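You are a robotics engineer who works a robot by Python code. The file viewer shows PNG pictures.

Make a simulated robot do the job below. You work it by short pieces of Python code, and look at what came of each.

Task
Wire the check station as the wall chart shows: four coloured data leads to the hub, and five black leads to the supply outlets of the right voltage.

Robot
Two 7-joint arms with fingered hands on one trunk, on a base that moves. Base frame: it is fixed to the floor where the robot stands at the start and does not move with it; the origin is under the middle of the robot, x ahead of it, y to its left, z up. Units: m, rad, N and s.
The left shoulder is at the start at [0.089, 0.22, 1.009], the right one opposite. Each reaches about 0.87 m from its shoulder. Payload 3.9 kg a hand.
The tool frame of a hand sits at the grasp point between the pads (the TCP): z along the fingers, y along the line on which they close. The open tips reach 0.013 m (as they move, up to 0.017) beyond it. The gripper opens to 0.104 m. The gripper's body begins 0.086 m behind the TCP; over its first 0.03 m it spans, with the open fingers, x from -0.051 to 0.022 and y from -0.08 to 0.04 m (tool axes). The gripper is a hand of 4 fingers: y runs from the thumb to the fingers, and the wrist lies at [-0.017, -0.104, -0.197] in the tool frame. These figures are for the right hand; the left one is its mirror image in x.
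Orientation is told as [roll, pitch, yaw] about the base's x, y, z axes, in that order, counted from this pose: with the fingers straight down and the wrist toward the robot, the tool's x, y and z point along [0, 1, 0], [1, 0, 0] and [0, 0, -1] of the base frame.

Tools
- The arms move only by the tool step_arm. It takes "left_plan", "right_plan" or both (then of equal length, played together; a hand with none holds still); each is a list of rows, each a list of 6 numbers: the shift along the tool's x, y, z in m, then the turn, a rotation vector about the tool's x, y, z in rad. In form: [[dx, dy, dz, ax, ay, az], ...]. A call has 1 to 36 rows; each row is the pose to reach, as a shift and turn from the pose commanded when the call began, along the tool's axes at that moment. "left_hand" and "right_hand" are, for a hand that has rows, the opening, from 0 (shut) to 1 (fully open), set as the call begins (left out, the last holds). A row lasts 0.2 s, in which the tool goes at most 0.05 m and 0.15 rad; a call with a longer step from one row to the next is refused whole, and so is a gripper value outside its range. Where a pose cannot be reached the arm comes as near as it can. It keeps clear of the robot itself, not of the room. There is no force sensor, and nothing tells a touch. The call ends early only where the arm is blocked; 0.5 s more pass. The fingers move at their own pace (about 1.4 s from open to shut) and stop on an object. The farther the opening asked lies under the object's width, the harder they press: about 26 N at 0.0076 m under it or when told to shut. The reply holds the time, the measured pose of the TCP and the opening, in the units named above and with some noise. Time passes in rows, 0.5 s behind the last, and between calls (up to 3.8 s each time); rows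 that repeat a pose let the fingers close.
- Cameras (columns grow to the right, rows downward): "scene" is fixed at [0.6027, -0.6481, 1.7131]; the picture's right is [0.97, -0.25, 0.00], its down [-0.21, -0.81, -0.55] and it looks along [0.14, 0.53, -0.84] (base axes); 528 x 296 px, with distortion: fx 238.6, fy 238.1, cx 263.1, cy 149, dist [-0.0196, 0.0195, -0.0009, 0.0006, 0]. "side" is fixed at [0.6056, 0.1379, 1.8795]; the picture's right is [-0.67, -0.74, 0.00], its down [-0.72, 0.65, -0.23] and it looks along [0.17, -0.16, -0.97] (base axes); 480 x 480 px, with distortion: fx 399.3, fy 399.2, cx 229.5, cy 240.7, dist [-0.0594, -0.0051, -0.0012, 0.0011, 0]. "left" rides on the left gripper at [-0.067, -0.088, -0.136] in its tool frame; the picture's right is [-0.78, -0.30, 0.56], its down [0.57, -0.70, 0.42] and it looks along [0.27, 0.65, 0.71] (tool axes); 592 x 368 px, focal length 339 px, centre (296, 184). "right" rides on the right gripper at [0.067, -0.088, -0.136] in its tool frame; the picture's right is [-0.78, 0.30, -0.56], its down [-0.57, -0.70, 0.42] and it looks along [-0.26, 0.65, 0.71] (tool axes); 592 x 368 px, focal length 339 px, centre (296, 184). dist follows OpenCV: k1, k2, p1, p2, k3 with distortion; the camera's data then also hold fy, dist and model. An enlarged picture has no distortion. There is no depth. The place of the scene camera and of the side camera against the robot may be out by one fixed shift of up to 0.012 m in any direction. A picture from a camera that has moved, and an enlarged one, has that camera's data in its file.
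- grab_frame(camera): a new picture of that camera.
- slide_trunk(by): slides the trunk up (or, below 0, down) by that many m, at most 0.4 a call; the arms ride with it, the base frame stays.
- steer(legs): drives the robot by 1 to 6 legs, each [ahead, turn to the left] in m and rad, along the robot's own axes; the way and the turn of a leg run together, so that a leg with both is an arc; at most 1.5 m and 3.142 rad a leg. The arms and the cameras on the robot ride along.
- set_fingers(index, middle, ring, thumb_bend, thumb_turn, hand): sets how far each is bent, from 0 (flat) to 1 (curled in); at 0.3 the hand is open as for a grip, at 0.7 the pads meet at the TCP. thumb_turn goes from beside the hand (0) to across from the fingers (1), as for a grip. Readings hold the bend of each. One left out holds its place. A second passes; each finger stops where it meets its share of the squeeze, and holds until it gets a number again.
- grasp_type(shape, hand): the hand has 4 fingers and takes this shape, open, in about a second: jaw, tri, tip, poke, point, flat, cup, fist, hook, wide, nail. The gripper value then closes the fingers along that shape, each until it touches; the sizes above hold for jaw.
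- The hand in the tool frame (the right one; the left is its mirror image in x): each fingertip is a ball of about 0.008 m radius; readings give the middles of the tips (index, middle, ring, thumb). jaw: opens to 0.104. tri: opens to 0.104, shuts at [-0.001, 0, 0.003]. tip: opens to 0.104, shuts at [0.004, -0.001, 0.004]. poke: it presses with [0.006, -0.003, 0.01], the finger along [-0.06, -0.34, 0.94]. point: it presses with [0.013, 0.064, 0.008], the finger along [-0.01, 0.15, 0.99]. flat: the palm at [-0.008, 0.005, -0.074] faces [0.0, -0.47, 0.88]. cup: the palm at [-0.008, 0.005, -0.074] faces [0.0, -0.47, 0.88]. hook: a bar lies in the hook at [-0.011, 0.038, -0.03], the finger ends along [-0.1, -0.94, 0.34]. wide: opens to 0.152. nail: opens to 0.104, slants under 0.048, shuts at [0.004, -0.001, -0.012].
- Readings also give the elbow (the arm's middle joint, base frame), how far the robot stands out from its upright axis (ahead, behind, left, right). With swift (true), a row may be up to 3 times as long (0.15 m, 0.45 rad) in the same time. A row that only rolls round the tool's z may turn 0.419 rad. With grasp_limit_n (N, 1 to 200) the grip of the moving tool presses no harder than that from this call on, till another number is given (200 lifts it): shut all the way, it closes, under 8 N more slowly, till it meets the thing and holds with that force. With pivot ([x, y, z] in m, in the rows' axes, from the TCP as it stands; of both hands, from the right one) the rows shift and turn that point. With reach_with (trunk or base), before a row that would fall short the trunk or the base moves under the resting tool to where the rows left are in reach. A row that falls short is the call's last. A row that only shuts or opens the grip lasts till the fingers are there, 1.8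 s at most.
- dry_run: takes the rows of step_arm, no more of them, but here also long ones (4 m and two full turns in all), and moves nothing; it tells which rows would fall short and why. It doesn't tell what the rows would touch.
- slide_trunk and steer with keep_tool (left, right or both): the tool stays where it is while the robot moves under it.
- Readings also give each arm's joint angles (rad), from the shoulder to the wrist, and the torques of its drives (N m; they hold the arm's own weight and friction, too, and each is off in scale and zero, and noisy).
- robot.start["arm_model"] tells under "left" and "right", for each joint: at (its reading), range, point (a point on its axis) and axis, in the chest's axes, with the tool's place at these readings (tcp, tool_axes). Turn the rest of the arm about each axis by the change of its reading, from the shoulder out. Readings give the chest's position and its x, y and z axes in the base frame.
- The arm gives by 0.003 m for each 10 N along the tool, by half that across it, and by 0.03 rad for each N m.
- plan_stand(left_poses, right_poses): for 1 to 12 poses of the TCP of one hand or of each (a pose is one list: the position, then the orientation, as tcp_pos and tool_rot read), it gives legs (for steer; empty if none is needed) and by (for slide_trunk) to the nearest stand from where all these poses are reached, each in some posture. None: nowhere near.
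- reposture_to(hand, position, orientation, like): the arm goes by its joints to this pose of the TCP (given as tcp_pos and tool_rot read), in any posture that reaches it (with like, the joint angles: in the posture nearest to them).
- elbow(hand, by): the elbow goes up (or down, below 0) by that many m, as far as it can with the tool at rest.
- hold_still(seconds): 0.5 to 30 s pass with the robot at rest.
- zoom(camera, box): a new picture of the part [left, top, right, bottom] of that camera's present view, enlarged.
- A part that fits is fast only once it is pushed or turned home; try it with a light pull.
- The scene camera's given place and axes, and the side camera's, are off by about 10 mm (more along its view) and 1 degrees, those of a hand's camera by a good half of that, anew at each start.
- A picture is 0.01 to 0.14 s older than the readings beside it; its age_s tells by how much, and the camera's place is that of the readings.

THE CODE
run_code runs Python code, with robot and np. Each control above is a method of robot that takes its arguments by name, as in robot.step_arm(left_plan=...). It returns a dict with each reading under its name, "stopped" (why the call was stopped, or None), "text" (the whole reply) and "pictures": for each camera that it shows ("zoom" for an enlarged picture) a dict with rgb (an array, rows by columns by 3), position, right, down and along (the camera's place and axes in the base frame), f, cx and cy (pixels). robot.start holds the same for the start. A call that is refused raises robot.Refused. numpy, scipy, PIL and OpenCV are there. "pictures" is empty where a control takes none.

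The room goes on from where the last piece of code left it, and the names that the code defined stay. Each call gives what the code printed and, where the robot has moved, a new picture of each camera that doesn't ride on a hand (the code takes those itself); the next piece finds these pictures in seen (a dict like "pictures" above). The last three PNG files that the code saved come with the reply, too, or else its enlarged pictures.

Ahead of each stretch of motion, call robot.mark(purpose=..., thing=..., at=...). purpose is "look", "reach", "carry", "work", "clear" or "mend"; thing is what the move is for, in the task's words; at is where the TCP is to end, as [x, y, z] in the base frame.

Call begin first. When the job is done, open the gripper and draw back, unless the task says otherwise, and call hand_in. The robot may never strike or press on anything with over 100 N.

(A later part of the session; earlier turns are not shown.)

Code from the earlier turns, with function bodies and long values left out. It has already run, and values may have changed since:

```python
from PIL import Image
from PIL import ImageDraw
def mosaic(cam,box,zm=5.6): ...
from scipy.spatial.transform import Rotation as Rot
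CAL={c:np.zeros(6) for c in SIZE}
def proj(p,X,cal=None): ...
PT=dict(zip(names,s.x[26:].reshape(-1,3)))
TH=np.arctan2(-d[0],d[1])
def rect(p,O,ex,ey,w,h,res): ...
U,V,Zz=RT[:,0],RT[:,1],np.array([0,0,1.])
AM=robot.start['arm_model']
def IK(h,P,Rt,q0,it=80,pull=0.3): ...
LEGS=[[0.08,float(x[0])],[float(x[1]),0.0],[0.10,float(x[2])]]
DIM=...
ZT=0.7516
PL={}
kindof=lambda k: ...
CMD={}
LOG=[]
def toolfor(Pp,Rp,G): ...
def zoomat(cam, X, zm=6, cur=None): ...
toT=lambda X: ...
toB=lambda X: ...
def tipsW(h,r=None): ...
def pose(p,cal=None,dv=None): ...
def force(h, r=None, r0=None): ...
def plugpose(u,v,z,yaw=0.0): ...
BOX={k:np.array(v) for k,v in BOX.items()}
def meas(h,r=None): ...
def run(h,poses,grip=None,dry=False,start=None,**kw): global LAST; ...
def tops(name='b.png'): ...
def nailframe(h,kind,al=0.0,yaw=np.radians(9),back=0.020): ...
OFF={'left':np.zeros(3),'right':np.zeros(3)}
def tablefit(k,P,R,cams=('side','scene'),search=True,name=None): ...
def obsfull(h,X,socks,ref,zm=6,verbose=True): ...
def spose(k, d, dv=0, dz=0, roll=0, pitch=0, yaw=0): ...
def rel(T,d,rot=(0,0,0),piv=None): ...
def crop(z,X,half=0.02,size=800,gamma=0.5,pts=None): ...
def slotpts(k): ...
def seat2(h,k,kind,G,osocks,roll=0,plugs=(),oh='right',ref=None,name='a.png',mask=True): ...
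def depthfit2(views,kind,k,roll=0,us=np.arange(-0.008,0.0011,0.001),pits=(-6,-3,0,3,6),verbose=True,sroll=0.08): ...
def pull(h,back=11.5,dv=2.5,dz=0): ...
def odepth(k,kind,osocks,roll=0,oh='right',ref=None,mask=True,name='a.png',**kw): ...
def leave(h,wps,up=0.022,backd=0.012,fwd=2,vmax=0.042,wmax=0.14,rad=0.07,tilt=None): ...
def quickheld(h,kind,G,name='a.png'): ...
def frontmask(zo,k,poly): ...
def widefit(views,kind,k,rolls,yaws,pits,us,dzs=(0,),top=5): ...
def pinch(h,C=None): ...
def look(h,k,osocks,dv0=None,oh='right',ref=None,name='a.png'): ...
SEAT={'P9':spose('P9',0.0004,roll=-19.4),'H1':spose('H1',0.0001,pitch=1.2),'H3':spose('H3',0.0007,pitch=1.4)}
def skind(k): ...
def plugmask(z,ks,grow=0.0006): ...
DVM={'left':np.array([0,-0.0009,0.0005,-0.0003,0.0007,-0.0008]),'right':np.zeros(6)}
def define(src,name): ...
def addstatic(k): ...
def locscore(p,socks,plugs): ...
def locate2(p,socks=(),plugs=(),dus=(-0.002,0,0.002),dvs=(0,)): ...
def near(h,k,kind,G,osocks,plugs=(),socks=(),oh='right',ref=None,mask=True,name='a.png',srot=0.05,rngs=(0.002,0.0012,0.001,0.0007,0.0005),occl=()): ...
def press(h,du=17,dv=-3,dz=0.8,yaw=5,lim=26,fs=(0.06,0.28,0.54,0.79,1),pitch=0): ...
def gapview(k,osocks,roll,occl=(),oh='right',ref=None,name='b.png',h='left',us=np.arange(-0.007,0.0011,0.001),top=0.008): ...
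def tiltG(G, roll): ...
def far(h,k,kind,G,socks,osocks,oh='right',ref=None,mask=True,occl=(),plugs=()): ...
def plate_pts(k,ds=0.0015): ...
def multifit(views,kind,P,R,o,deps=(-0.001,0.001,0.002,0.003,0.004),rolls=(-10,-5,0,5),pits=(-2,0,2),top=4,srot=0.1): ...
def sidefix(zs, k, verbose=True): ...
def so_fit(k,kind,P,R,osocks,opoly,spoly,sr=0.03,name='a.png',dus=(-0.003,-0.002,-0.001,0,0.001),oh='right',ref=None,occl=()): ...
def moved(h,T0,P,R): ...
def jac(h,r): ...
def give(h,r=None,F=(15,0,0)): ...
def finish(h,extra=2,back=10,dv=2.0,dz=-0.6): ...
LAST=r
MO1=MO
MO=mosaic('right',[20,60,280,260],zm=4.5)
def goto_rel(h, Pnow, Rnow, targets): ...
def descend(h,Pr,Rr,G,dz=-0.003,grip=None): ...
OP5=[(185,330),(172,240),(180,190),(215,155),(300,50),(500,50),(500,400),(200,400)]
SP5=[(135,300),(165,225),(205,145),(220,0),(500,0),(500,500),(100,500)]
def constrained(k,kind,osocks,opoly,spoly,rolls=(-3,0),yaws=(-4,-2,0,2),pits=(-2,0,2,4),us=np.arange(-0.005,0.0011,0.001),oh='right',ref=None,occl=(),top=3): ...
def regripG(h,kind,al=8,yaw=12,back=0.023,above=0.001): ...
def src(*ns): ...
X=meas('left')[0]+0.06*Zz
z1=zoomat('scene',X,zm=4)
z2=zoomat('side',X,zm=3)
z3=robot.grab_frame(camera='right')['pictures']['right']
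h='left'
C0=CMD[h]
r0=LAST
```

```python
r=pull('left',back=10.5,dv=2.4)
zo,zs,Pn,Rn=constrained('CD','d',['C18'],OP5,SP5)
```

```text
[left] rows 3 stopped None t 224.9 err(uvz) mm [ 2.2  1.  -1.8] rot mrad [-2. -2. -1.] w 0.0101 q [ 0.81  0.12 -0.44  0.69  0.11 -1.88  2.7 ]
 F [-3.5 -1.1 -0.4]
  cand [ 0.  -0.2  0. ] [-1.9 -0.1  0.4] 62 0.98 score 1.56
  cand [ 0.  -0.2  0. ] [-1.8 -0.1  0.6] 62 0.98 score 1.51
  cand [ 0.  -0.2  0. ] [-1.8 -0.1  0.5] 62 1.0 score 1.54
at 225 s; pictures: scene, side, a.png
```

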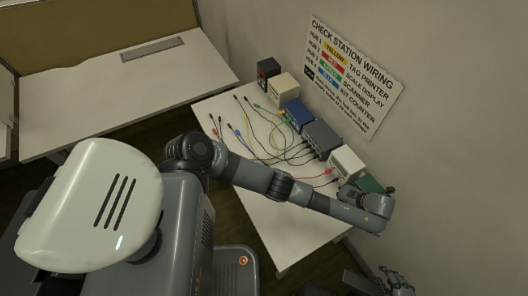

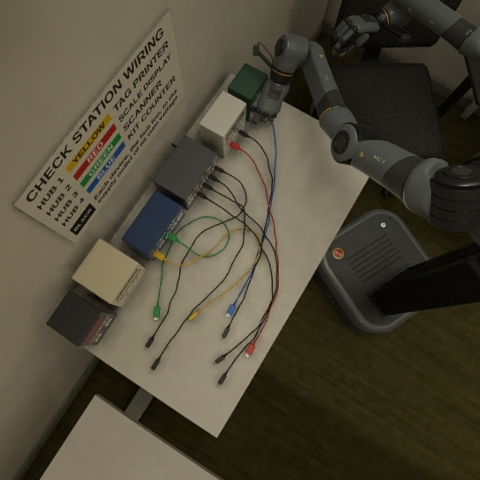

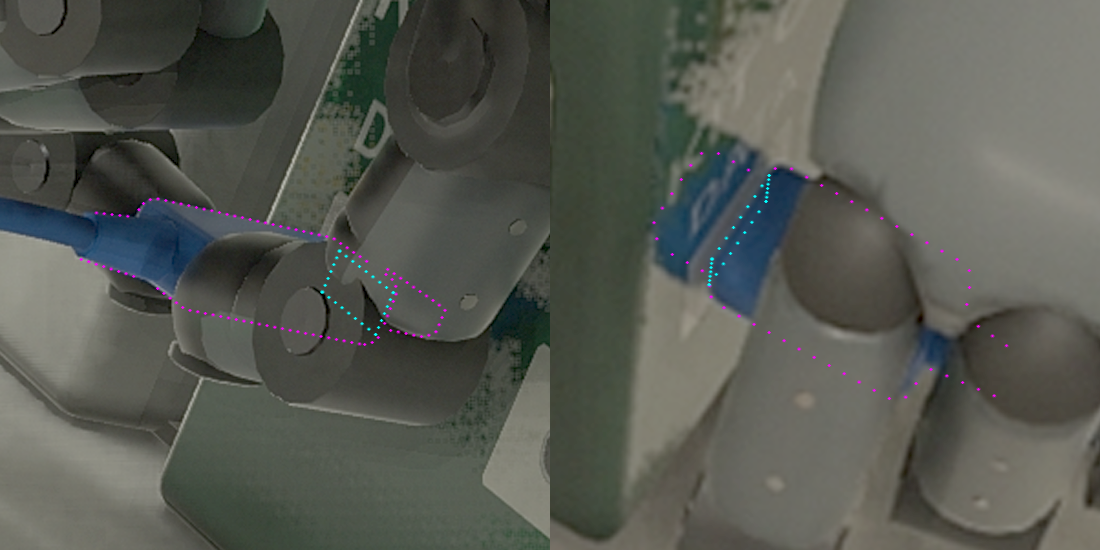

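```python
SEAT['CD']=(Pn,Rn); addstatic('CD')
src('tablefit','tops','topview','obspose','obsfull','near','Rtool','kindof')
print(LEGS)
print('MO1',toT(MO1['position']),'MO',toT(MO['position']), MO['dv'],MO1['dv'])
print('left cam',toT(LAST['pic']['position']),'shoulder',toT(Pn))
print(BOX); print(OFF,DVM); print(list(PL.keys())); print(CAL.keys())
```

```text
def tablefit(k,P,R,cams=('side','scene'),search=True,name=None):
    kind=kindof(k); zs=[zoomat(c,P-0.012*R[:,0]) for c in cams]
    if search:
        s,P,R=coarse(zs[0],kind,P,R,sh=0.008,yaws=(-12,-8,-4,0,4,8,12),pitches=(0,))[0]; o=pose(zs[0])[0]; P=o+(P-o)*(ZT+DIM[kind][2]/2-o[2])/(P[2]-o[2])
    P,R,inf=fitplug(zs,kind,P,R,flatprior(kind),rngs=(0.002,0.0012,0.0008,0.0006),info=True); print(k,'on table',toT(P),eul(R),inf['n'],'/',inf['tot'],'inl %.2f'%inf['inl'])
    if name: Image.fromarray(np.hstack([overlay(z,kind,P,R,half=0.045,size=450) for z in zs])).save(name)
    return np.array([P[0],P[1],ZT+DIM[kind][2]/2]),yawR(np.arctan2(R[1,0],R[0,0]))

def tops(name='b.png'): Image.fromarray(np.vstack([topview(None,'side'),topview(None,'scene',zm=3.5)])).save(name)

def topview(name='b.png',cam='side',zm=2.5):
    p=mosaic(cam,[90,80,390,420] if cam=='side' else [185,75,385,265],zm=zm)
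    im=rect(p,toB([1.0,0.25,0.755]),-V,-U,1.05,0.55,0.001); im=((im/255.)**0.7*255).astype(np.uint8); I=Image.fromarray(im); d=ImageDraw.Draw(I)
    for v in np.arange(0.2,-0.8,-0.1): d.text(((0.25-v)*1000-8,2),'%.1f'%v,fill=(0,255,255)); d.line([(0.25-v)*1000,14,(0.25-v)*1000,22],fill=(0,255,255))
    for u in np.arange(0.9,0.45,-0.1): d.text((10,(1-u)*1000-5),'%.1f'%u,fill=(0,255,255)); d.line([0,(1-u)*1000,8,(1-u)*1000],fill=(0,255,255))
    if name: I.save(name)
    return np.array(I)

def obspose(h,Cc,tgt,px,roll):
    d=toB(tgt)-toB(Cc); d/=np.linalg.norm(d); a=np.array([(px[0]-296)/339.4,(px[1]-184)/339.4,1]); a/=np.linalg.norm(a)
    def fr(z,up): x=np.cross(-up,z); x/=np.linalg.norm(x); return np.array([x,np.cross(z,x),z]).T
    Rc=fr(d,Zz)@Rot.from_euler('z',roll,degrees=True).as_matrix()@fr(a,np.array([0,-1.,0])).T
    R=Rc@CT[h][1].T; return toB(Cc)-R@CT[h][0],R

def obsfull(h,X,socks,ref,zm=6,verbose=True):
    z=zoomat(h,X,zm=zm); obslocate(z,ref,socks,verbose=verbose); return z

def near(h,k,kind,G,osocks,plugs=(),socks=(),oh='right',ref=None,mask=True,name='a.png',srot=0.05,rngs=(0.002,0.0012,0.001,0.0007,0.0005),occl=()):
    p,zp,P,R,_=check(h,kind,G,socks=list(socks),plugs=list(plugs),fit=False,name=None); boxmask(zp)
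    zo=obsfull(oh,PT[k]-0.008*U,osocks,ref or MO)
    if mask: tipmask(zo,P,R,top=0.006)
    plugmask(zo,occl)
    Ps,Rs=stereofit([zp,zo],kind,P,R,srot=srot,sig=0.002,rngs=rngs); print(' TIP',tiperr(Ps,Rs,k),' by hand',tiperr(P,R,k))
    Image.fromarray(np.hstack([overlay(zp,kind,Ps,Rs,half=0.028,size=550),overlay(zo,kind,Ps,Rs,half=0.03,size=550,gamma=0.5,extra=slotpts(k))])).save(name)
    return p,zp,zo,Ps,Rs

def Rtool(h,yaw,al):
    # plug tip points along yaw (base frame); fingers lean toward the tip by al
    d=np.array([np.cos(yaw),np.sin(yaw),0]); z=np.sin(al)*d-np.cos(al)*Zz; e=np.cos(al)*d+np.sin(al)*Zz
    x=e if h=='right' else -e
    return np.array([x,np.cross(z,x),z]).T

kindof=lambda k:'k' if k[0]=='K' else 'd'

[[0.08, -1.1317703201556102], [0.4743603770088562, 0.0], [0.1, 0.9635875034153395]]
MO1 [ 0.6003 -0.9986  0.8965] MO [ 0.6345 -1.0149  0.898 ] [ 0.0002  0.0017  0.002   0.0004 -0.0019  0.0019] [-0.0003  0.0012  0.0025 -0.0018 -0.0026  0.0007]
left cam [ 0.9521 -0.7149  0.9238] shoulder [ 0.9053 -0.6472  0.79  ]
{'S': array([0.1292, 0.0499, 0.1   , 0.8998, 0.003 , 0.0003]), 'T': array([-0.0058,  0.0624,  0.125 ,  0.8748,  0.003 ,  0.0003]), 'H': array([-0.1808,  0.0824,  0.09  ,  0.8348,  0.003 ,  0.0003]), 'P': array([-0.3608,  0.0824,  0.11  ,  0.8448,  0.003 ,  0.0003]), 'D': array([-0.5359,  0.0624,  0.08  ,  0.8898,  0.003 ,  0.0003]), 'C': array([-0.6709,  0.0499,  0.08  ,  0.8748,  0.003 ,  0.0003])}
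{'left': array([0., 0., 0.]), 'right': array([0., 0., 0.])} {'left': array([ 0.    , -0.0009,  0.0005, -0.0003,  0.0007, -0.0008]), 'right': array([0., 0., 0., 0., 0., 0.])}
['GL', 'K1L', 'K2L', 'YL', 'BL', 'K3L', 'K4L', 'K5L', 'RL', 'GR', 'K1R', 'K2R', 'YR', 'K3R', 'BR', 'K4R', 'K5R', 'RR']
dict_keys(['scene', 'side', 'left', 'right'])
at 225 s; pictures: none, as the robot has not moved
```

```python
tops('b.png')
GUESS=dict(GL=(0.813,0.027,113),K1L=(0.79,0.105,100),K2L=(0.742,0.147,100),BL=(0.655,-0.085,90),K3L=(0.625,-0.025,90),K4L=(0.607,0.037,70),K5L=(0.568,0.080,85),RL=(0.545,-0.025,85))
p=mosaic('side',[135,270,275,400],zm=6)
im=rect(p,toB([0.86,0.20,0.755]),-V,-U,0.38,0.36,0.0004); im=((im/255.)**0.7*255).astype(np.uint8); I=Image.fromarray(im); d=ImageDraw.Draw(I)
for v in np.arange(0.15,-0.18,-0.05): d.text(((0.20-v)/0.0004-8,2),'%.2f'%v,fill=(0,255,255)); d.line([(0.20-v)/0.0004,14,(0.20-v)/0.0004,22],fill=(0,255,255))
for u in np.arange(0.85,0.5,-0.05): d.text((10,(0.86-u)/0.0004-5),'%.2f'%u,fill=(0,255,255)); d.line([0,(0.86-u)/0.0004,8,(0.86-u)/0.0004],fill=(0,255,255))
I.save('a.png')
```

```text
at 225 s; pictures: b.png, a.png
```

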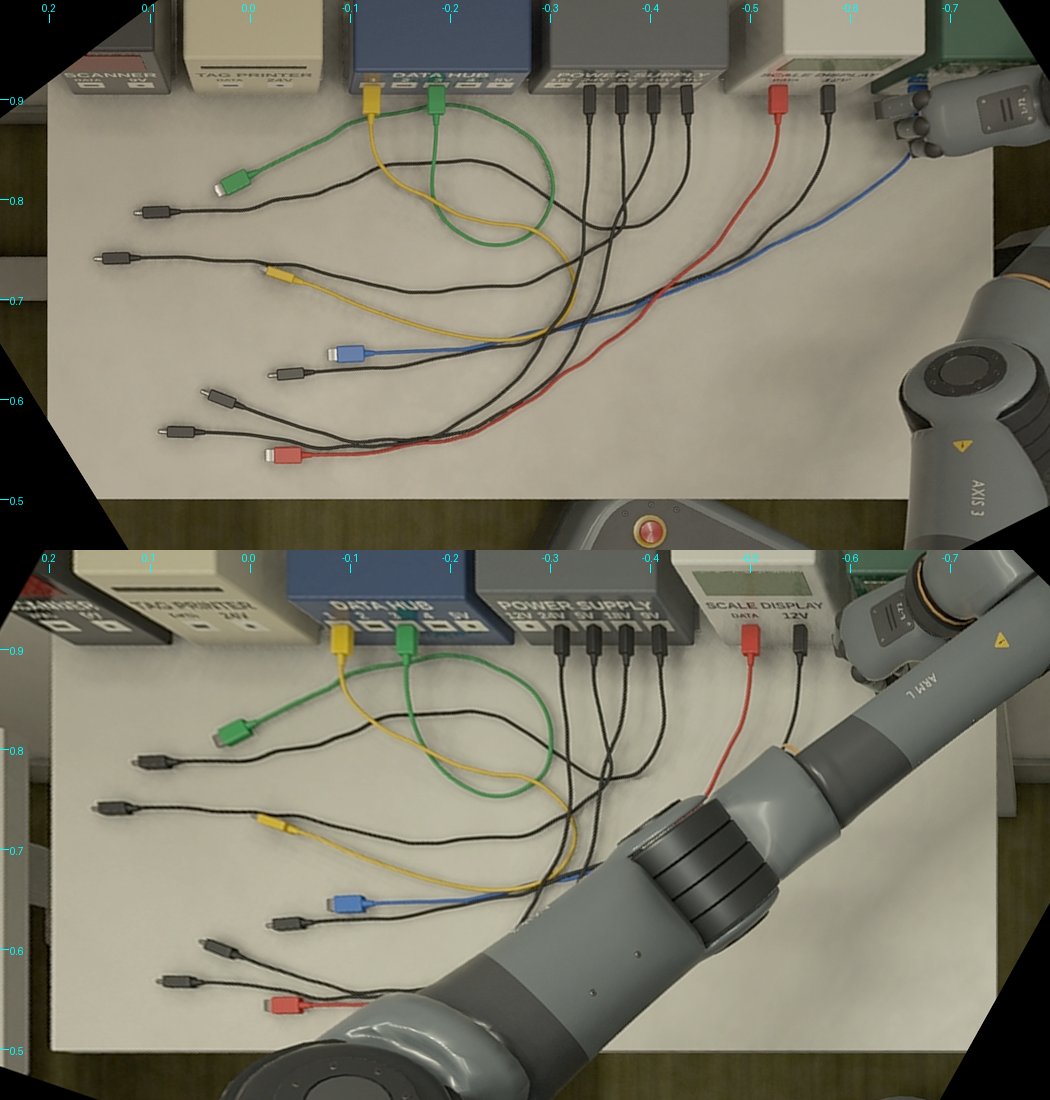

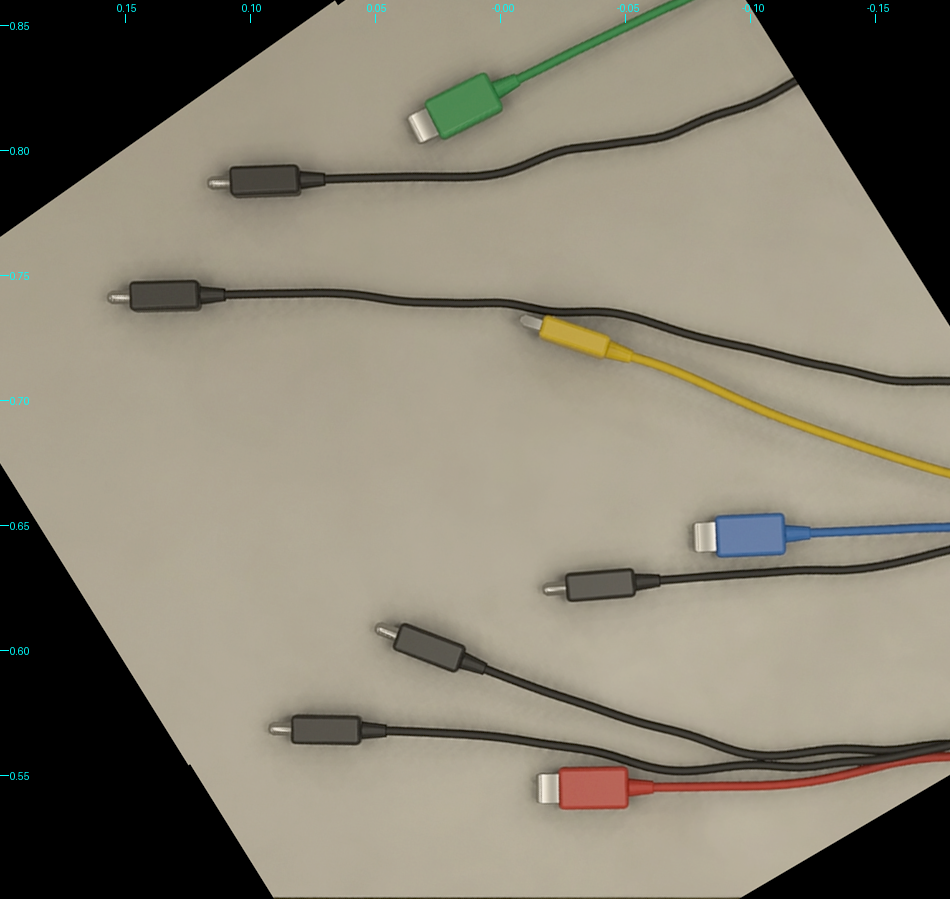

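```python
GUESS=dict(GL=(0.813,0.027,115),K1L=(0.787,0.108,92),K2L=(0.7415,0.148,92),BL=(0.6455,-0.086,92),K3L=(0.625,-0.027,94),K4L=(0.6055,0.041,70),K5L=(0.568,0.083,90),RL=(0.545,-0.024,90))
FREE={}
for k,(u,v,y) in GUESS.items():
    FREE[k]=tablefit(k,*plugpose(u,v,ZT+DIM[kindof(k)][2]/2,y),search=False)
print(DIM)
for i,r_ in enumerate(LOG[:22]):
    Pq=np.array(r_['left_tcp_pos']); Rq=r_['tool'][1] if 'tool' in r_ else None
    if 'tool' in r_: Pq=r_['tool'][0]
    t=np.array(r_['left_fingertips'])
    print(i,r_['clock'],r_['left_shape'],'w',r_['left_width'],np.round(toT(Pq),4),r_['left_tool_rot'],t[0],t[3], None if Rq is None else np.round((Pq+t[[0,3]]@Rq.T)[:,2],4),r_['left_bend'])
```

```text
GL on table [0.8119 0.0263 0.7548] [  0.    0.1 116.5] 128 / 176 inl 0.98
K1L on table [0.7871 0.1079 0.7556] [-0.1  0.  91.9] 146 / 158 inl 0.99
K2L on table [0.7413 0.1478 0.7556] [-0.2  0.  91.3] 145 / 159 inl 1.00
BL on table [ 0.6455 -0.0868  0.7549] [-0.   0.1 92.5] 140 / 176 inl 0.98
K3L on table [ 0.625  -0.026   0.7557] [-0.2  0.1 94.6] 133 / 160 inl 1.00
K4L on table [0.606  0.0414 0.7555] [ 0.3 -0.  69. ] 138 / 161 inl 1.00
K5L on table [0.5686 0.0835 0.7556] [ 0.2  0.1 88.9] 121 / 161 inl 1.00
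RL on table [ 0.5448 -0.0243  0.7547] [ 0.  -0.1 91. ] 133 / 180 inl 0.98
{'d': array([0.028 , 0.017 , 0.009 , 0.0021, 0.009 , 0.012 , 0.0045, 0.01  , 0.0037, 0.0027, 0.002 , 0.0008]), 'k': array([0.028 , 0.012 , 0.011 , 0.0021, 0.0091, 0.0054, 0.0054, 0.01  , 0.0037, 0.0027, 0.0016, 0.0011])}
0 17.5 tip w 0.0222 [ 0.8373 -0.6236  0.8123] [-0.425, 0.081, 0.494] [-0.0077  0.0195  0.0039] [-0.0004 -0.0211  0.0027] None [0.61, 0.93, 0.95, 0.62, 1.0]
1 18.8 tip w 0.0222 [ 0.8407 -0.6228  0.7624] [-0.437, 0.068, 0.49] [-0.0077  0.0195  0.0039] [-0.0004 -0.0211  0.0027] None [0.61, 0.93, 0.95, 0.62, 1.0]
2 19.9 tip w 0.0261 [ 0.8426 -0.6238  0.7606] [-0.434, 0.067, 0.5] [-0.0077  0.0195  0.0039] [-0.0004 -0.0224  0.0023] None [0.61, 0.93, 0.95, 0.59, 1.0]
3 21.0 tip w 0.0119 [ 0.8407 -0.6271  0.7627] [-0.434, 0.065, 0.5] [-0.0079  0.0086  0.0031] [ 0.0002 -0.0156  0.003 ] None [0.7, 0.94, 0.96, 0.64, 1.0]
4 22.4 tip w 0.0272 [ 0.8407 -0.6241  0.7623] [-0.438, 0.062, 0.499] [-0.0083  0.023   0.0041] [ 0.0009 -0.0202  0.0016] None [0.59, 0.94, 0.96, 0.6, 1.0]
5 23.6 tip w 0.021 [ 0.8401 -0.6236  0.7616] [-0.419, 0.112, 0.429] [-0.0079  0.016   0.0031] [-0.0004 -0.0134  0.0021] None [0.65, 0.97, 0.99, 0.64, 1.0]
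6 24.3 tip w 0.0179 [ 0.84   -0.6235  0.7618] [-0.421, 0.112, 0.427] [-0.0085  0.015   0.0031] [ 0.     -0.0121  0.0019] None [0.66, 0.99, 1.0, 0.65, 1.0]
7 25.8 tip w 0.0026 [ 0.8389 -0.6215  0.7899] [-0.417, 0.111, 0.428] [-0.0083  0.0101  0.0039] [ 0.     -0.0075  0.0034] None [0.68, 0.93, 0.95, 0.72, 1.0]
8 27.6 tip w 0.0002 [ 0.817  -0.6326  0.8106] [-0.002, -0.004, 0.199] [-0.0067  0.0049  0.0044] [ 0.0013 -0.0038  0.0033] None [0.7, 1.0, 1.0, 0.7, 1.0]
9 30.3 nail w 0.0301 [ 0.8385 -0.6294  0.7887] [0.002, 0.007, 0.201] [-0.0089  0.0213 -0.0115] [-0.0004 -0.0239 -0.0131] None [0.71, 0.93, 0.95, 0.5, 1.0]
10 31.8 nail w 0.0266 [ 0.8418 -0.6226  0.7472] [-0.007, -0.006, 0.319] [-0.0089  0.0211 -0.0111] [-0.0011 -0.0218 -0.0132] None [0.71, 0.93, 0.95, 0.5, 1.0]
11 32.5 nail w 0.027 [ 0.8394 -0.6229  0.7459] [-0.009, -0.006, 0.319] [-0.0084  0.0204 -0.0118] [-0.0011 -0.0218 -0.0132] None [0.71, 0.93, 0.95, 0.5, 1.0]
12 33.2 nail w 0.0171 [ 0.8393 -0.623   0.7459] [-0.009, -0.006, 0.319] [-0.0083  0.0127 -0.0126] [-0.0013 -0.0177 -0.013 ] None [0.73, 0.93, 0.95, 0.5, 1.0]
13 34.6 nail w 0.012 [ 0.8396 -0.6219  0.7795] [-0.007, -0.006, 0.319] [-0.0083  0.0116 -0.0129] [-0.0013 -0.0177 -0.013 ] None [0.74, 0.99, 1.0, 0.5, 1.0]
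14 39.7 nail w 0.012 [ 0.7938 -0.1792  0.7837] [0.005, -0.067, 2.048] [-0.0083  0.0116 -0.0129] [-0.0013 -0.0177 -0.013 ] None [0.74, 0.99, 1.0, 0.5, 1.0]
15 41.4 nail w 0.0113 [ 0.852  -0.1795  0.7841] [0.016, -0.033, 2.045] [-0.0083  0.0116 -0.0129] [-0.0003 -0.0161 -0.013 ] [0.7973 0.7966] [0.74, 1.0, 1.0, 0.5, 1.0]
16 42.7 nail w 0.0113 [ 0.871  -0.1803  0.7824] [0.018, -0.032, 2.093] [-0.0083  0.0116 -0.0129] [-0.0003 -0.0161 -0.013 ] [0.7955 0.7948] [0.74, 1.0, 1.0, 0.5, 1.0]
17 44.0 nail w 0.0113 [ 0.8784 -0.1784  0.7838] [0.026, -0.042, 2.095] [-0.0083  0.0116 -0.0129] [ 0.0004 -0.0161 -0.0129] [0.7969 0.796 ] [0.74, 1.0, 1.0, 0.5, 1.0]
18 45.3 nail w 0.01 [ 0.8807 -0.1768  0.7828] [0.027, -0.041, 2.096] [-0.0074  0.0115 -0.0111] [ 0.0024 -0.0156 -0.0129] [0.7941 0.7951] [0.74, 1.0, 1.0, 0.5, 1.0]
19 48.8 nail w 0.01 [ 0.855  -0.1808  0.7841] [0.027, -0.037, 2.094] [-0.0074  0.0115 -0.0111] [-0.0006 -0.0164 -0.0131] None [0.74, 1.0, 1.0, 0.5, 1.0]
20 50.0 nail w 0.0101 [ 0.8702 -0.1804  0.7811] [-0.015, -0.087, 2.003] [-0.0074  0.0115 -0.0111] [-0.0006 -0.0164 -0.0131] [0.7933 0.7927] [0.74, 1.0, 1.0, 0.5, 1.0]
21 50.7 nail w 0.0101 [ 0.8734 -0.1771  0.7831] [-0.015, -0.088, 2.005] [-0.0074  0.0115 -0.0111] [-0.0006 -0.0164 -0.0131] [0.7953 0.7947] [0.74, 1.0, 1.0, 0.5, 1.0]
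at 225 s; pictures: 1648_zoom.png, 1650_zoom.png, 1652_zoom.png
```

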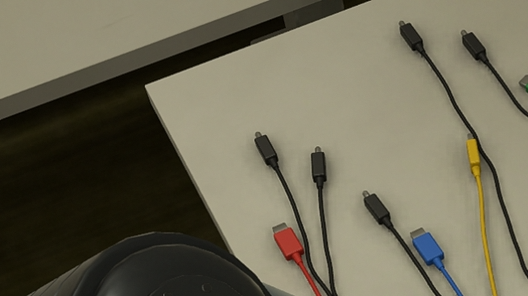

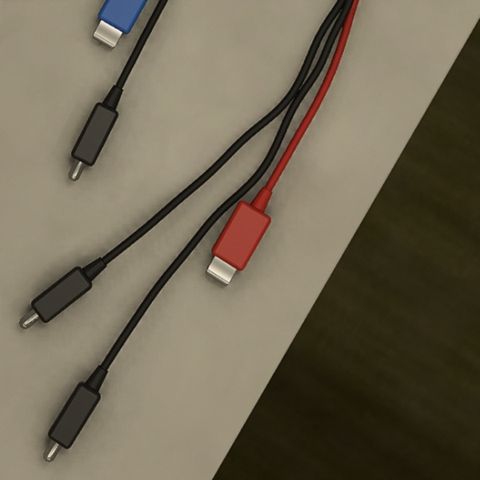

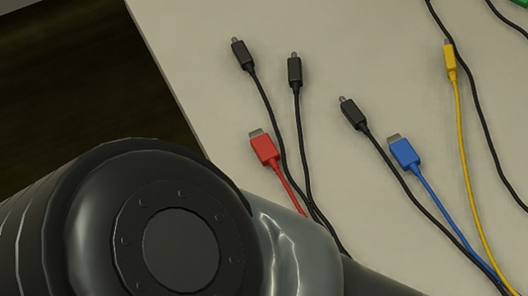

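```python
p=mosaic('side',[205,195,300,335],zm=6)
im=rect(p,toB([0.86,-0.12,0.753]),-V,-U,0.38,0.34,0.00035); im=((im/255.)**0.55*255).astype(np.uint8); I=Image.fromarray(im); d=ImageDraw.Draw(I)
for v in np.arange(-0.15,-0.5,-0.05): d.text(((-0.12-v)/0.00035-8,2),'%.2f'%v,fill=(0,255,255))
for u in np.arange(0.85,0.52,-0.05): d.text((10,(0.86-u)/0.00035-5),'%.2f'%u,fill=(0,255,255))
I.save('a.png')
z=zoomat('right',toB([0.66,-0.33,0.755]),zm=4); Image.fromarray(((z['rgb']/255.)**0.6*255).astype(np.uint8)).resize((1184,736),Image.BICUBIC).save('b.png')
```

```text
at 225 s; pictures: a.png, b.png
```

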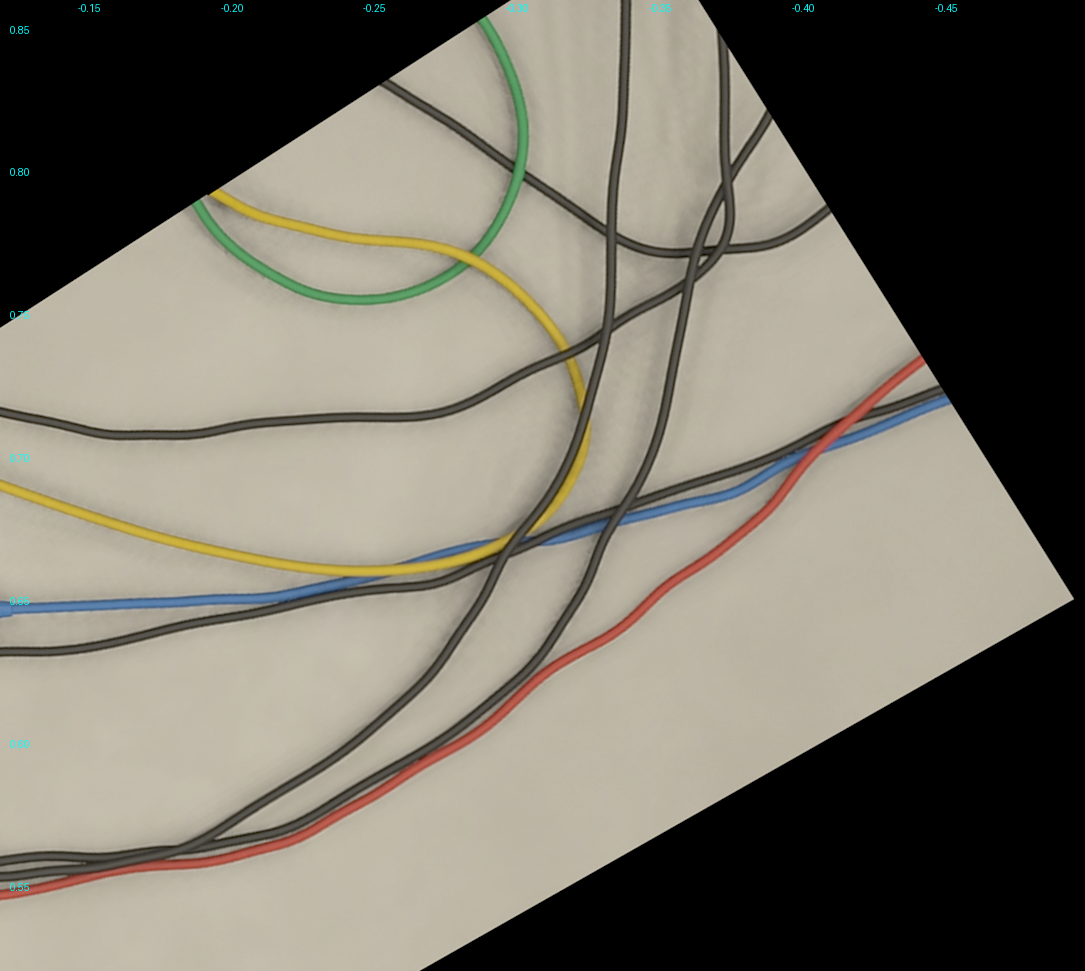

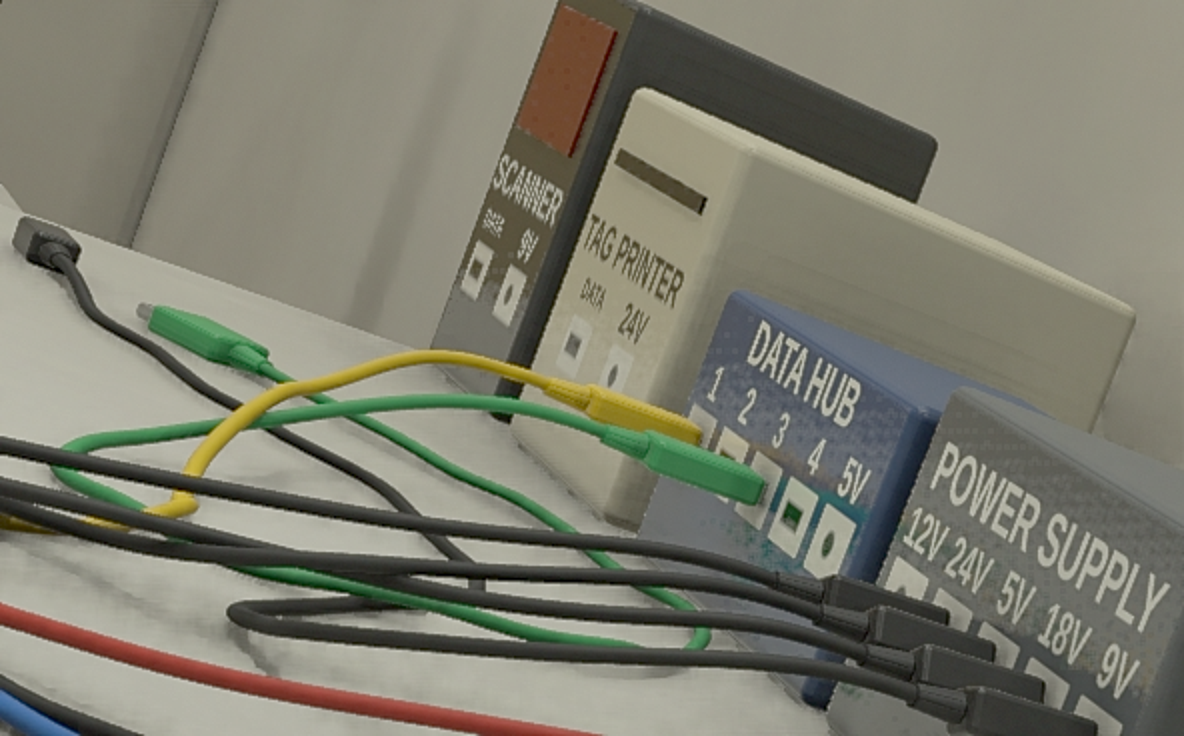

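```python
FREE['YL']=plugpose(0.73,-0.015,0.755,72)
DEST=dict(K3L='P12',BL='H4',K2L='H5',GL='SD',K1L='S9',YL='TD',K5L='T24',K4L='C18',RL='H2')
def GR(kind,yaw=13,al=8,back=0.022): return nailframe('right',kind,np.radians(al),np.radians(yaw),back)
ROLL=dict(P12=-20,H5=20,S9=10,T24=10,C18=15)
print(AM['right']['range'])
# thumb side for right hand is +v; thumb-up = +roll
def chestT(st,hz):
    Rb=Rot.from_euler('z',TH+np.radians(st[2])).as_matrix(); return toB([st[0],st[1],hz]),Rb
def evalT(h,st,hz,T,q0=None):
    o,Rb=chestT(st,hz); q,e,m,pt=IK(h,Rb.T@(T[0]-o),Rb.T@T[1],AM[h]['at'] if q0 is None else q0,it=50); return q,e,m,toT(Rb@pt[3]+o)
TG={}
for k,s in DEST.items():
    G_=GR(kindof(k)); TG[k]=toolfor(*FREE[k],G_); TG[s]=rel(toolfor(*spose(s,0,roll=ROLL.get(s,0)),G_),[10,0,0],(0,0,-4))
qs=np.array([0.75,0.14,-0.46,0.8,0.09,-1.9,2.66])
print(AM['left']['at'],AM['right']['at'])
def report(st,hz,keys):
    print('stand',st,hz)
    for k in keys:
        q,e,m,el=evalT('right',st,hz,TG[k]); print('  %-4s e %.4f m %.2f j%d'%(k,e,m.min(),m.argmin()+1),np.round(q,2),np.round(el,2))
report((0.22,0.113,26),1.22,list(TG))
report((0.22,0.05,38),1.22,list(TG))
```

```text
[[-1.15192, 2.96706], [-0.40143, 2.56563], [-2.56563, 2.56563], [0.03491, 2.51327], [-2.86234, 2.86234], [-2.00713, 2.00713], [-3.00197, 3.00197]]
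[1.139, 1.03969, -0.30543, 2.15286, 1.23831, -2.0101, 1.0266] [0.82519, 1.1219, -0.01204, 2.28795, 1.26973, -2.00748, 0.9142]
stand (0.22, 0.113, 26) 1.22
  K3L  e 0.0000 m 0.29 j4 [-0.84  0.67 -0.31  2.22 -0.32 -0.83  1.37] [ 0.27 -0.28  1.06]
  P12  e 0.0000 m 0.37 j6 [ 0.27  0.53  0.08  0.94 -0.42 -1.64  2.17] [ 0.54 -0.14  0.99]
  BL   e 0.0000 m 0.26 j1 [-0.89  0.53 -0.1   2.19 -0.11 -0.75  1.08] [ 0.24 -0.26  1.05]
  H4   e 0.0000 m 0.24 j6 [ 0.23  0.58  0.    1.23 -0.   -1.77  2.21] [ 0.53 -0.15  0.99]
  K2L  e 0.0000 m 0.60 j4 [-0.05  0.62 -0.69  1.91 -0.18 -1.27  1.57] [ 0.45 -0.19  0.97]
  H5   e 0.0000 m 0.36 j6 [ 0.11  0.77  0.08  1.3   0.49 -1.65  2.15] [ 0.52 -0.21  1.02]
  GL   e 0.0000 m 0.69 j4 [-0.17  0.84 -0.34  1.83  0.39 -0.79  0.81] [ 0.46 -0.25  1.02]
  SD   e 0.0000 m 0.14 j6 [ 0.89  0.22 -0.71  0.67  0.43 -1.87  2.8 ] [0.61 0.05 1.06]
  K1L  e 0.0000 m 0.65 j4 [-0.05  0.69 -0.58  1.86 -0.06 -1.16  1.49] [ 0.47 -0.21  0.99]
  S9   e 0.0000 m 0.11 j6 [ 0.63  0.35 -0.46  1.08  0.32 -1.9   2.71] [ 0.59 -0.03  1.02]
  YL   e 0.0000 m 0.46 j4 [-0.46  0.59 -0.33  2.05 -0.25 -1.22  1.6 ] [ 0.35 -0.24  0.99]
  TD   e 0.0000 m 0.05 j6 [ 0.53  0.37 -0.35  1.1   0.08 -1.96  2.57] [ 0.58 -0.05  1.  ]
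  K5L  e 0.0000 m 0.30 j4 [-0.58  0.69 -0.79  2.22 -0.61 -1.23  1.77] [ 0.32 -0.26  1.02]
  T24  e 0.0000 m 0.12 j6 [ 0.38  0.53 -0.28  1.32  0.28 -1.89  2.53] [ 0.56 -0.11  1.  ]
  K4L  e 0.0000 m 0.33 j4 [-0.63  0.53 -0.64  2.18 -0.6  -1.36  1.85] [ 0.29 -0.23  1.  ]
  C18  e 0.1832 m 0.46 j4 [ 0.27  1.32 -0.86  0.49  1.55 -1.09  1.51] [ 0.59 -0.23  1.12]
  RL   e 0.0000 m 0.12 j1 [-1.03  0.72 -0.44  2.27 -0.66 -0.81  1.7 ] [ 0.23 -0.29  1.11]
  H2   e 0.0000 m 0.16 j6 [ 0.28  0.54 -0.1   1.26  0.02 -1.85  2.31] [ 0.54 -0.13  0.99]
stand (0.22, 0.05, 38) 1.22
  K3L  e 0.0000 m 0.22 j1 [-0.93  0.61 -0.33  2.24 -0.48 -0.9   1.58] [ 0.32 -0.32  1.07]
  P12  e 0.0000 m 0.31 j6 [ 0.11  0.43  0.38  1.11 -0.57 -1.69  2.12] [ 0.54 -0.15  0.97]
  BL   e 0.0000 m 0.13 j1 [-1.03  0.44 -0.12  2.23 -0.31 -0.75  1.33] [ 0.27 -0.3   1.07]
  H4   e 0.0000 m 0.17 j6 [ 0.07  0.47  0.28  1.37 -0.15 -1.84  2.17] [ 0.54 -0.16  0.97]
  K2L  e 0.0000 m 0.58 j4 [-0.14  0.59 -0.59  1.93 -0.23 -1.34  1.66] [ 0.49 -0.21  0.97]
  H5   e 0.0000 m 0.26 j6 [-0.07  0.61  0.4   1.46  0.33 -1.74  2.13] [ 0.52 -0.22  0.99]
  GL   e 0.0000 m 0.62 j4 [-0.36  0.75 -0.18  1.9   0.26 -0.83  0.9 ] [ 0.47 -0.28  1.01]
  SD   e 0.0000 m 0.06 j6 [ 0.77  0.29 -0.46  0.77  0.29 -1.95  2.83] [0.62 0.03 1.04]
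  K1L  e 0.0000 m 0.61 j4 [-0.17  0.66 -0.47  1.9  -0.12 -1.23  1.58] [ 0.5  -0.23  0.98]
  S9   e 0.0000 m 0.05 j6 [ 0.51  0.39 -0.28  1.17  0.25 -1.96  2.75] [ 0.6  -0.04  1.  ]
  YL   e 0.0000 m 0.42 j4 [-0.58  0.48 -0.26  2.09 -0.34 -1.27  1.68] [ 0.37 -0.26  0.99]
  TD   e 0.0096 m 0.00 j6 [ 0.4   0.44 -0.22  1.22  0.1  -2.01  2.64] [ 0.59 -0.08  0.99]
  K5L  e 0.0000 m 0.32 j4 [-0.62  0.58 -0.77  2.2  -0.67 -1.34  1.86] [ 0.37 -0.28  1.01]
  T24  e 0.0000 m 0.05 j6 [ 0.23  0.52 -0.09  1.43  0.23 -1.96  2.58] [ 0.57 -0.13  0.98]
  K4L  e 0.0000 m 0.34 j4 [-0.68  0.43 -0.62  2.17 -0.66 -1.45  1.96] [ 0.33 -0.26  1.  ]
  C18  e 0.1580 m 0.15 j4 [ 0.09  1.21 -0.49  0.19  1.5  -1.12  1.36] [ 0.58 -0.3   1.13]
  RL   e 0.0000 m 0.14 j1 [-1.02  0.78 -0.57  2.27 -0.77 -1.01  2.  ] [ 0.33 -0.35  1.11]
  H2   e 0.0000 m 0.09 j6 [ 0.12  0.48  0.13  1.38 -0.09 -1.92  2.31] [ 0.55 -0.15  0.97]
at 225 s; pictures: none, as the robot has not moved
```

```python
pS=mosaic('scene',[0,0,528,296],zm=2.2); pD=mosaic('side',[0,0,480,480],zm=2)
def floorview(p,z=0.0):
    im=rect(p,toB([1.1,1.0,z]),-V,-U,2.2,1.8,0.002); im=((im/255.)**0.5*255).astype(np.uint8); I=Image.fromarray(im); d=ImageDraw.Draw(I)
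    for v in np.arange(0.8,-1.2,-0.2):
        d.text(((1.0-v)/0.002-8,2),'%.1f'%v,fill=(0,255,255))
        for u in np.arange(1.0,-0.7,-0.2): x,y=(1.0-v)/0.002,(1.1-u)/0.002; d.line([x-3,y,x+3,y],fill=(0,255,255)); d.line([x,y-3,x,y+3],fill=(0,255,255))
    for u in np.arange(1.0,-0.7,-0.2): d.text((4,(1.1-u)/0.002-5),'%.1f'%u,fill=(0,255,255))
    return I
floorview(pS).save('a.png'); floorview(pD).save('b.png'); floorview(pS,0.75).save('c.png')
```

```text
at 225 s; pictures: a.png, b.png, c.png
```

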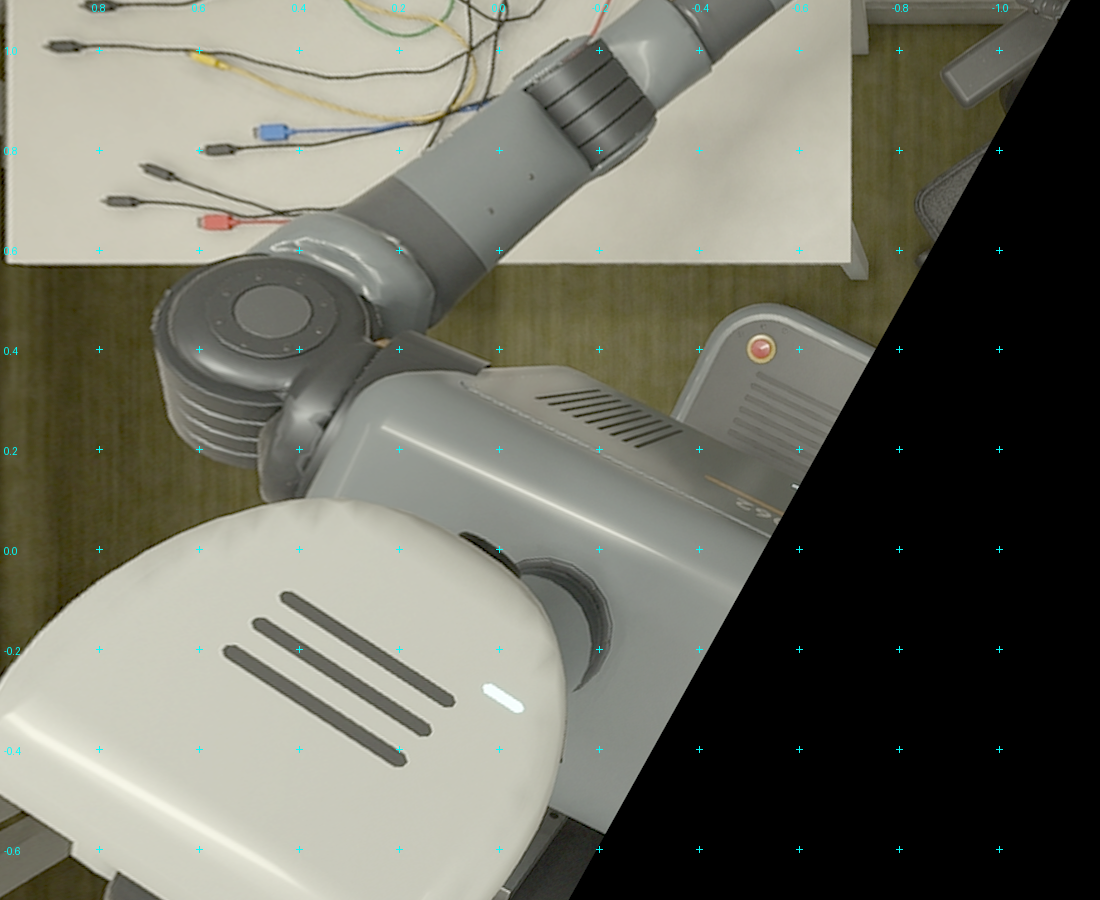

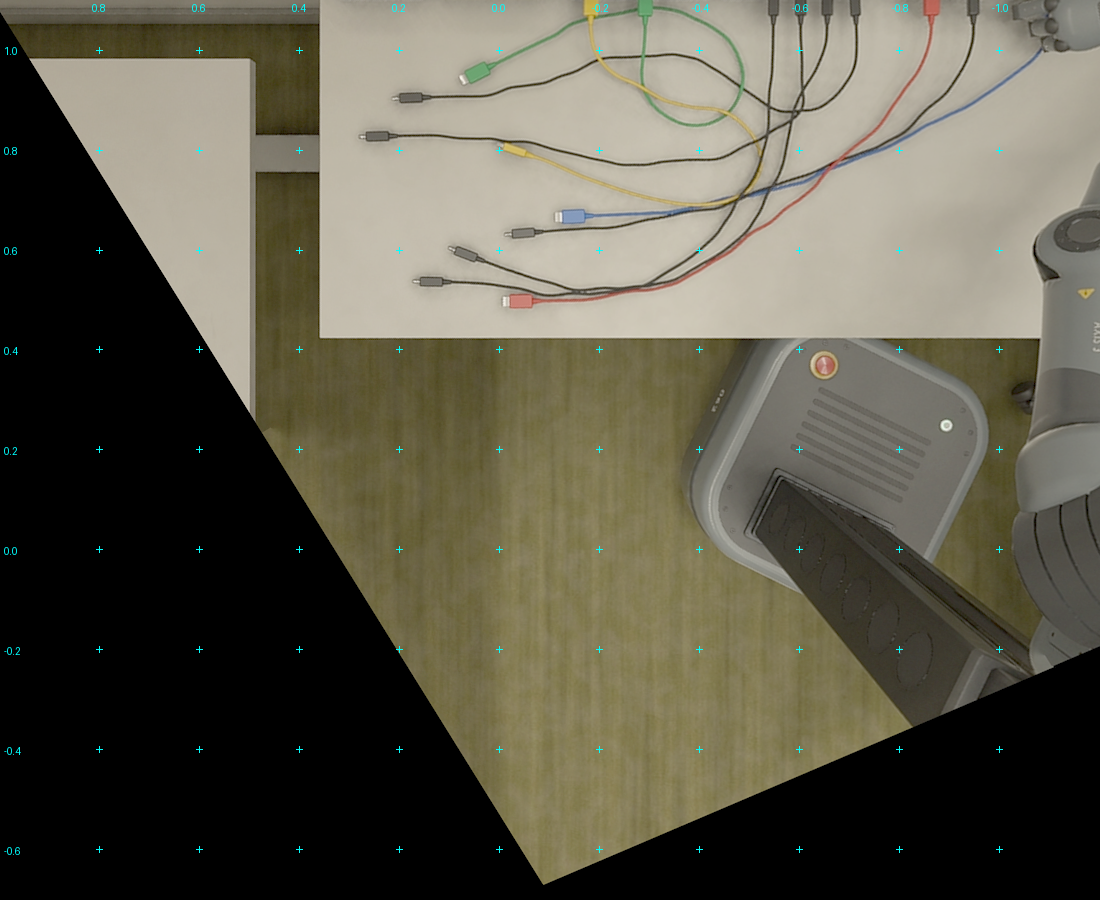

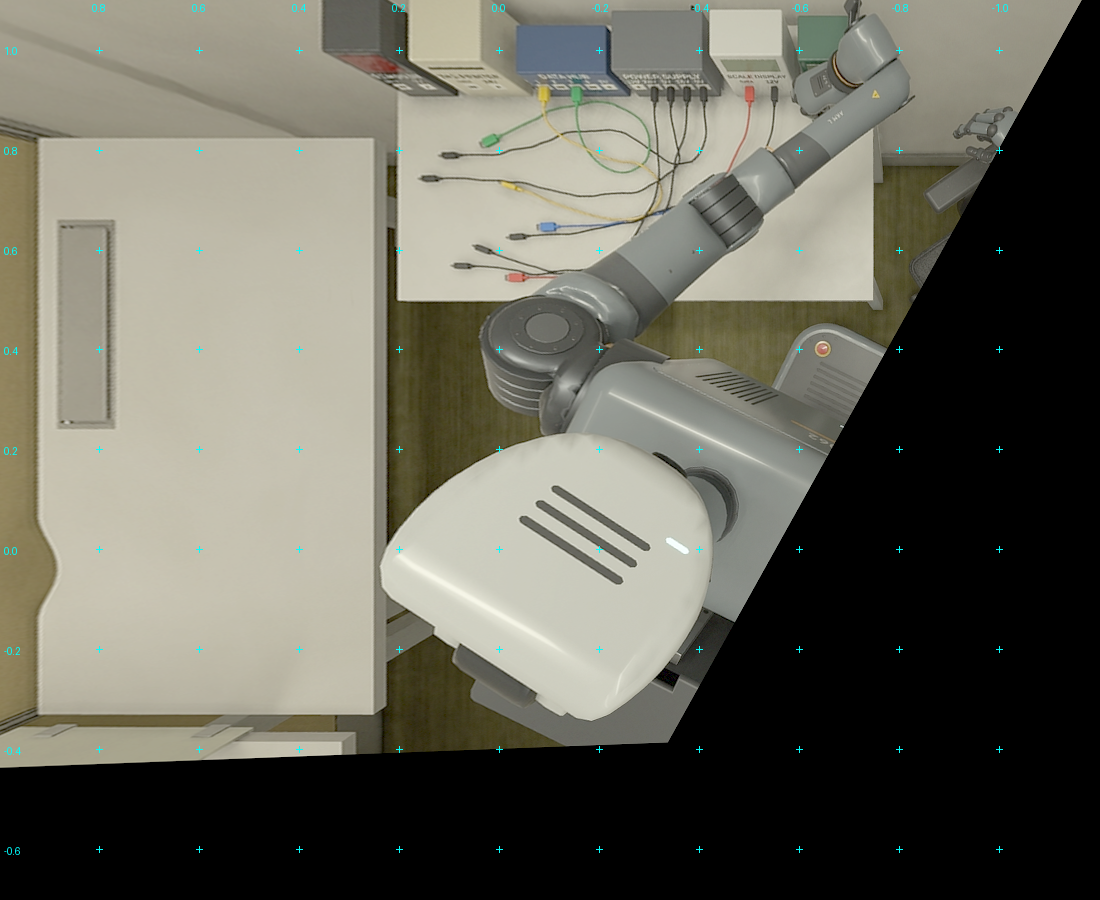

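```python
h='left'; Pc=PT['CD']-0.022*U
zo=obsfull('right',Pc+0.02*Zz,['C18'],MO,zm=4,verbose=True); zs=zoomat('side',Pc+0.02*Zz); zc=zoomat('scene',Pc+0.02*Zz)
tw=tipsW(h); Pt,Rt=meas(h)
def ring(c,ax,r,n=24):
    a=np.cross(ax,[0.3,0.5,0.8]); a/=np.linalg.norm(a); b=np.cross(ax,a); t=np.linspace(0,2*np.pi,n,endpoint=False); return c+r*(np.outer(np.cos(t),a)+np.outer(np.sin(t),b))
def fingpts(z,tw,Rt,ji,jt,rj=0.010,hl=0.0095):
    o=pose(z)[0]; X=[]
    for i,j in((0,ji),(3,jt)):
        d=tw[i]-o; d/=np.linalg.norm(d); X.append(ring(tw[i],d,0.008)); c=tw[i]+Rt@j
        X+= [ring(c+Rt[:,0]*hl,Rt[:,0],rj),ring(c-Rt[:,0]*hl,Rt[:,0],rj)]
    return proj(z,np.vstack(X))
ji=np.array([-0.001,0.02,-0.018]); jt=np.array([0,-0.022,-0.014])
FV=(zo,zs,zc,tw,Rt,Pc)
Image.fromarray(crop(zo,Pc+0.02*Zz,0.05,1000,gamma=0.5,pts=fingpts(zo,tw,Rt,ji,jt))).save('a.png')
Image.fromarray(np.hstack([crop(z,Pc+0.02*Zz,0.07,600,gamma=0.6,pts=fingpts(z,tw,Rt,ji,jt)) for z in (zs,zc)])).save('b.png')
print(toT(tw))
```

```text
observer shift px [ 3 -1] q 3.97/0.27 n 84 med 0.36
[[ 0.8852 -0.6344  0.7888]
 [ 0.8646 -0.6523  0.8318]
 [ 0.8454 -0.6584  0.8363]
 [ 0.8833 -0.6607  0.7904]]
at 225 s; pictures: a.png, b.png
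```

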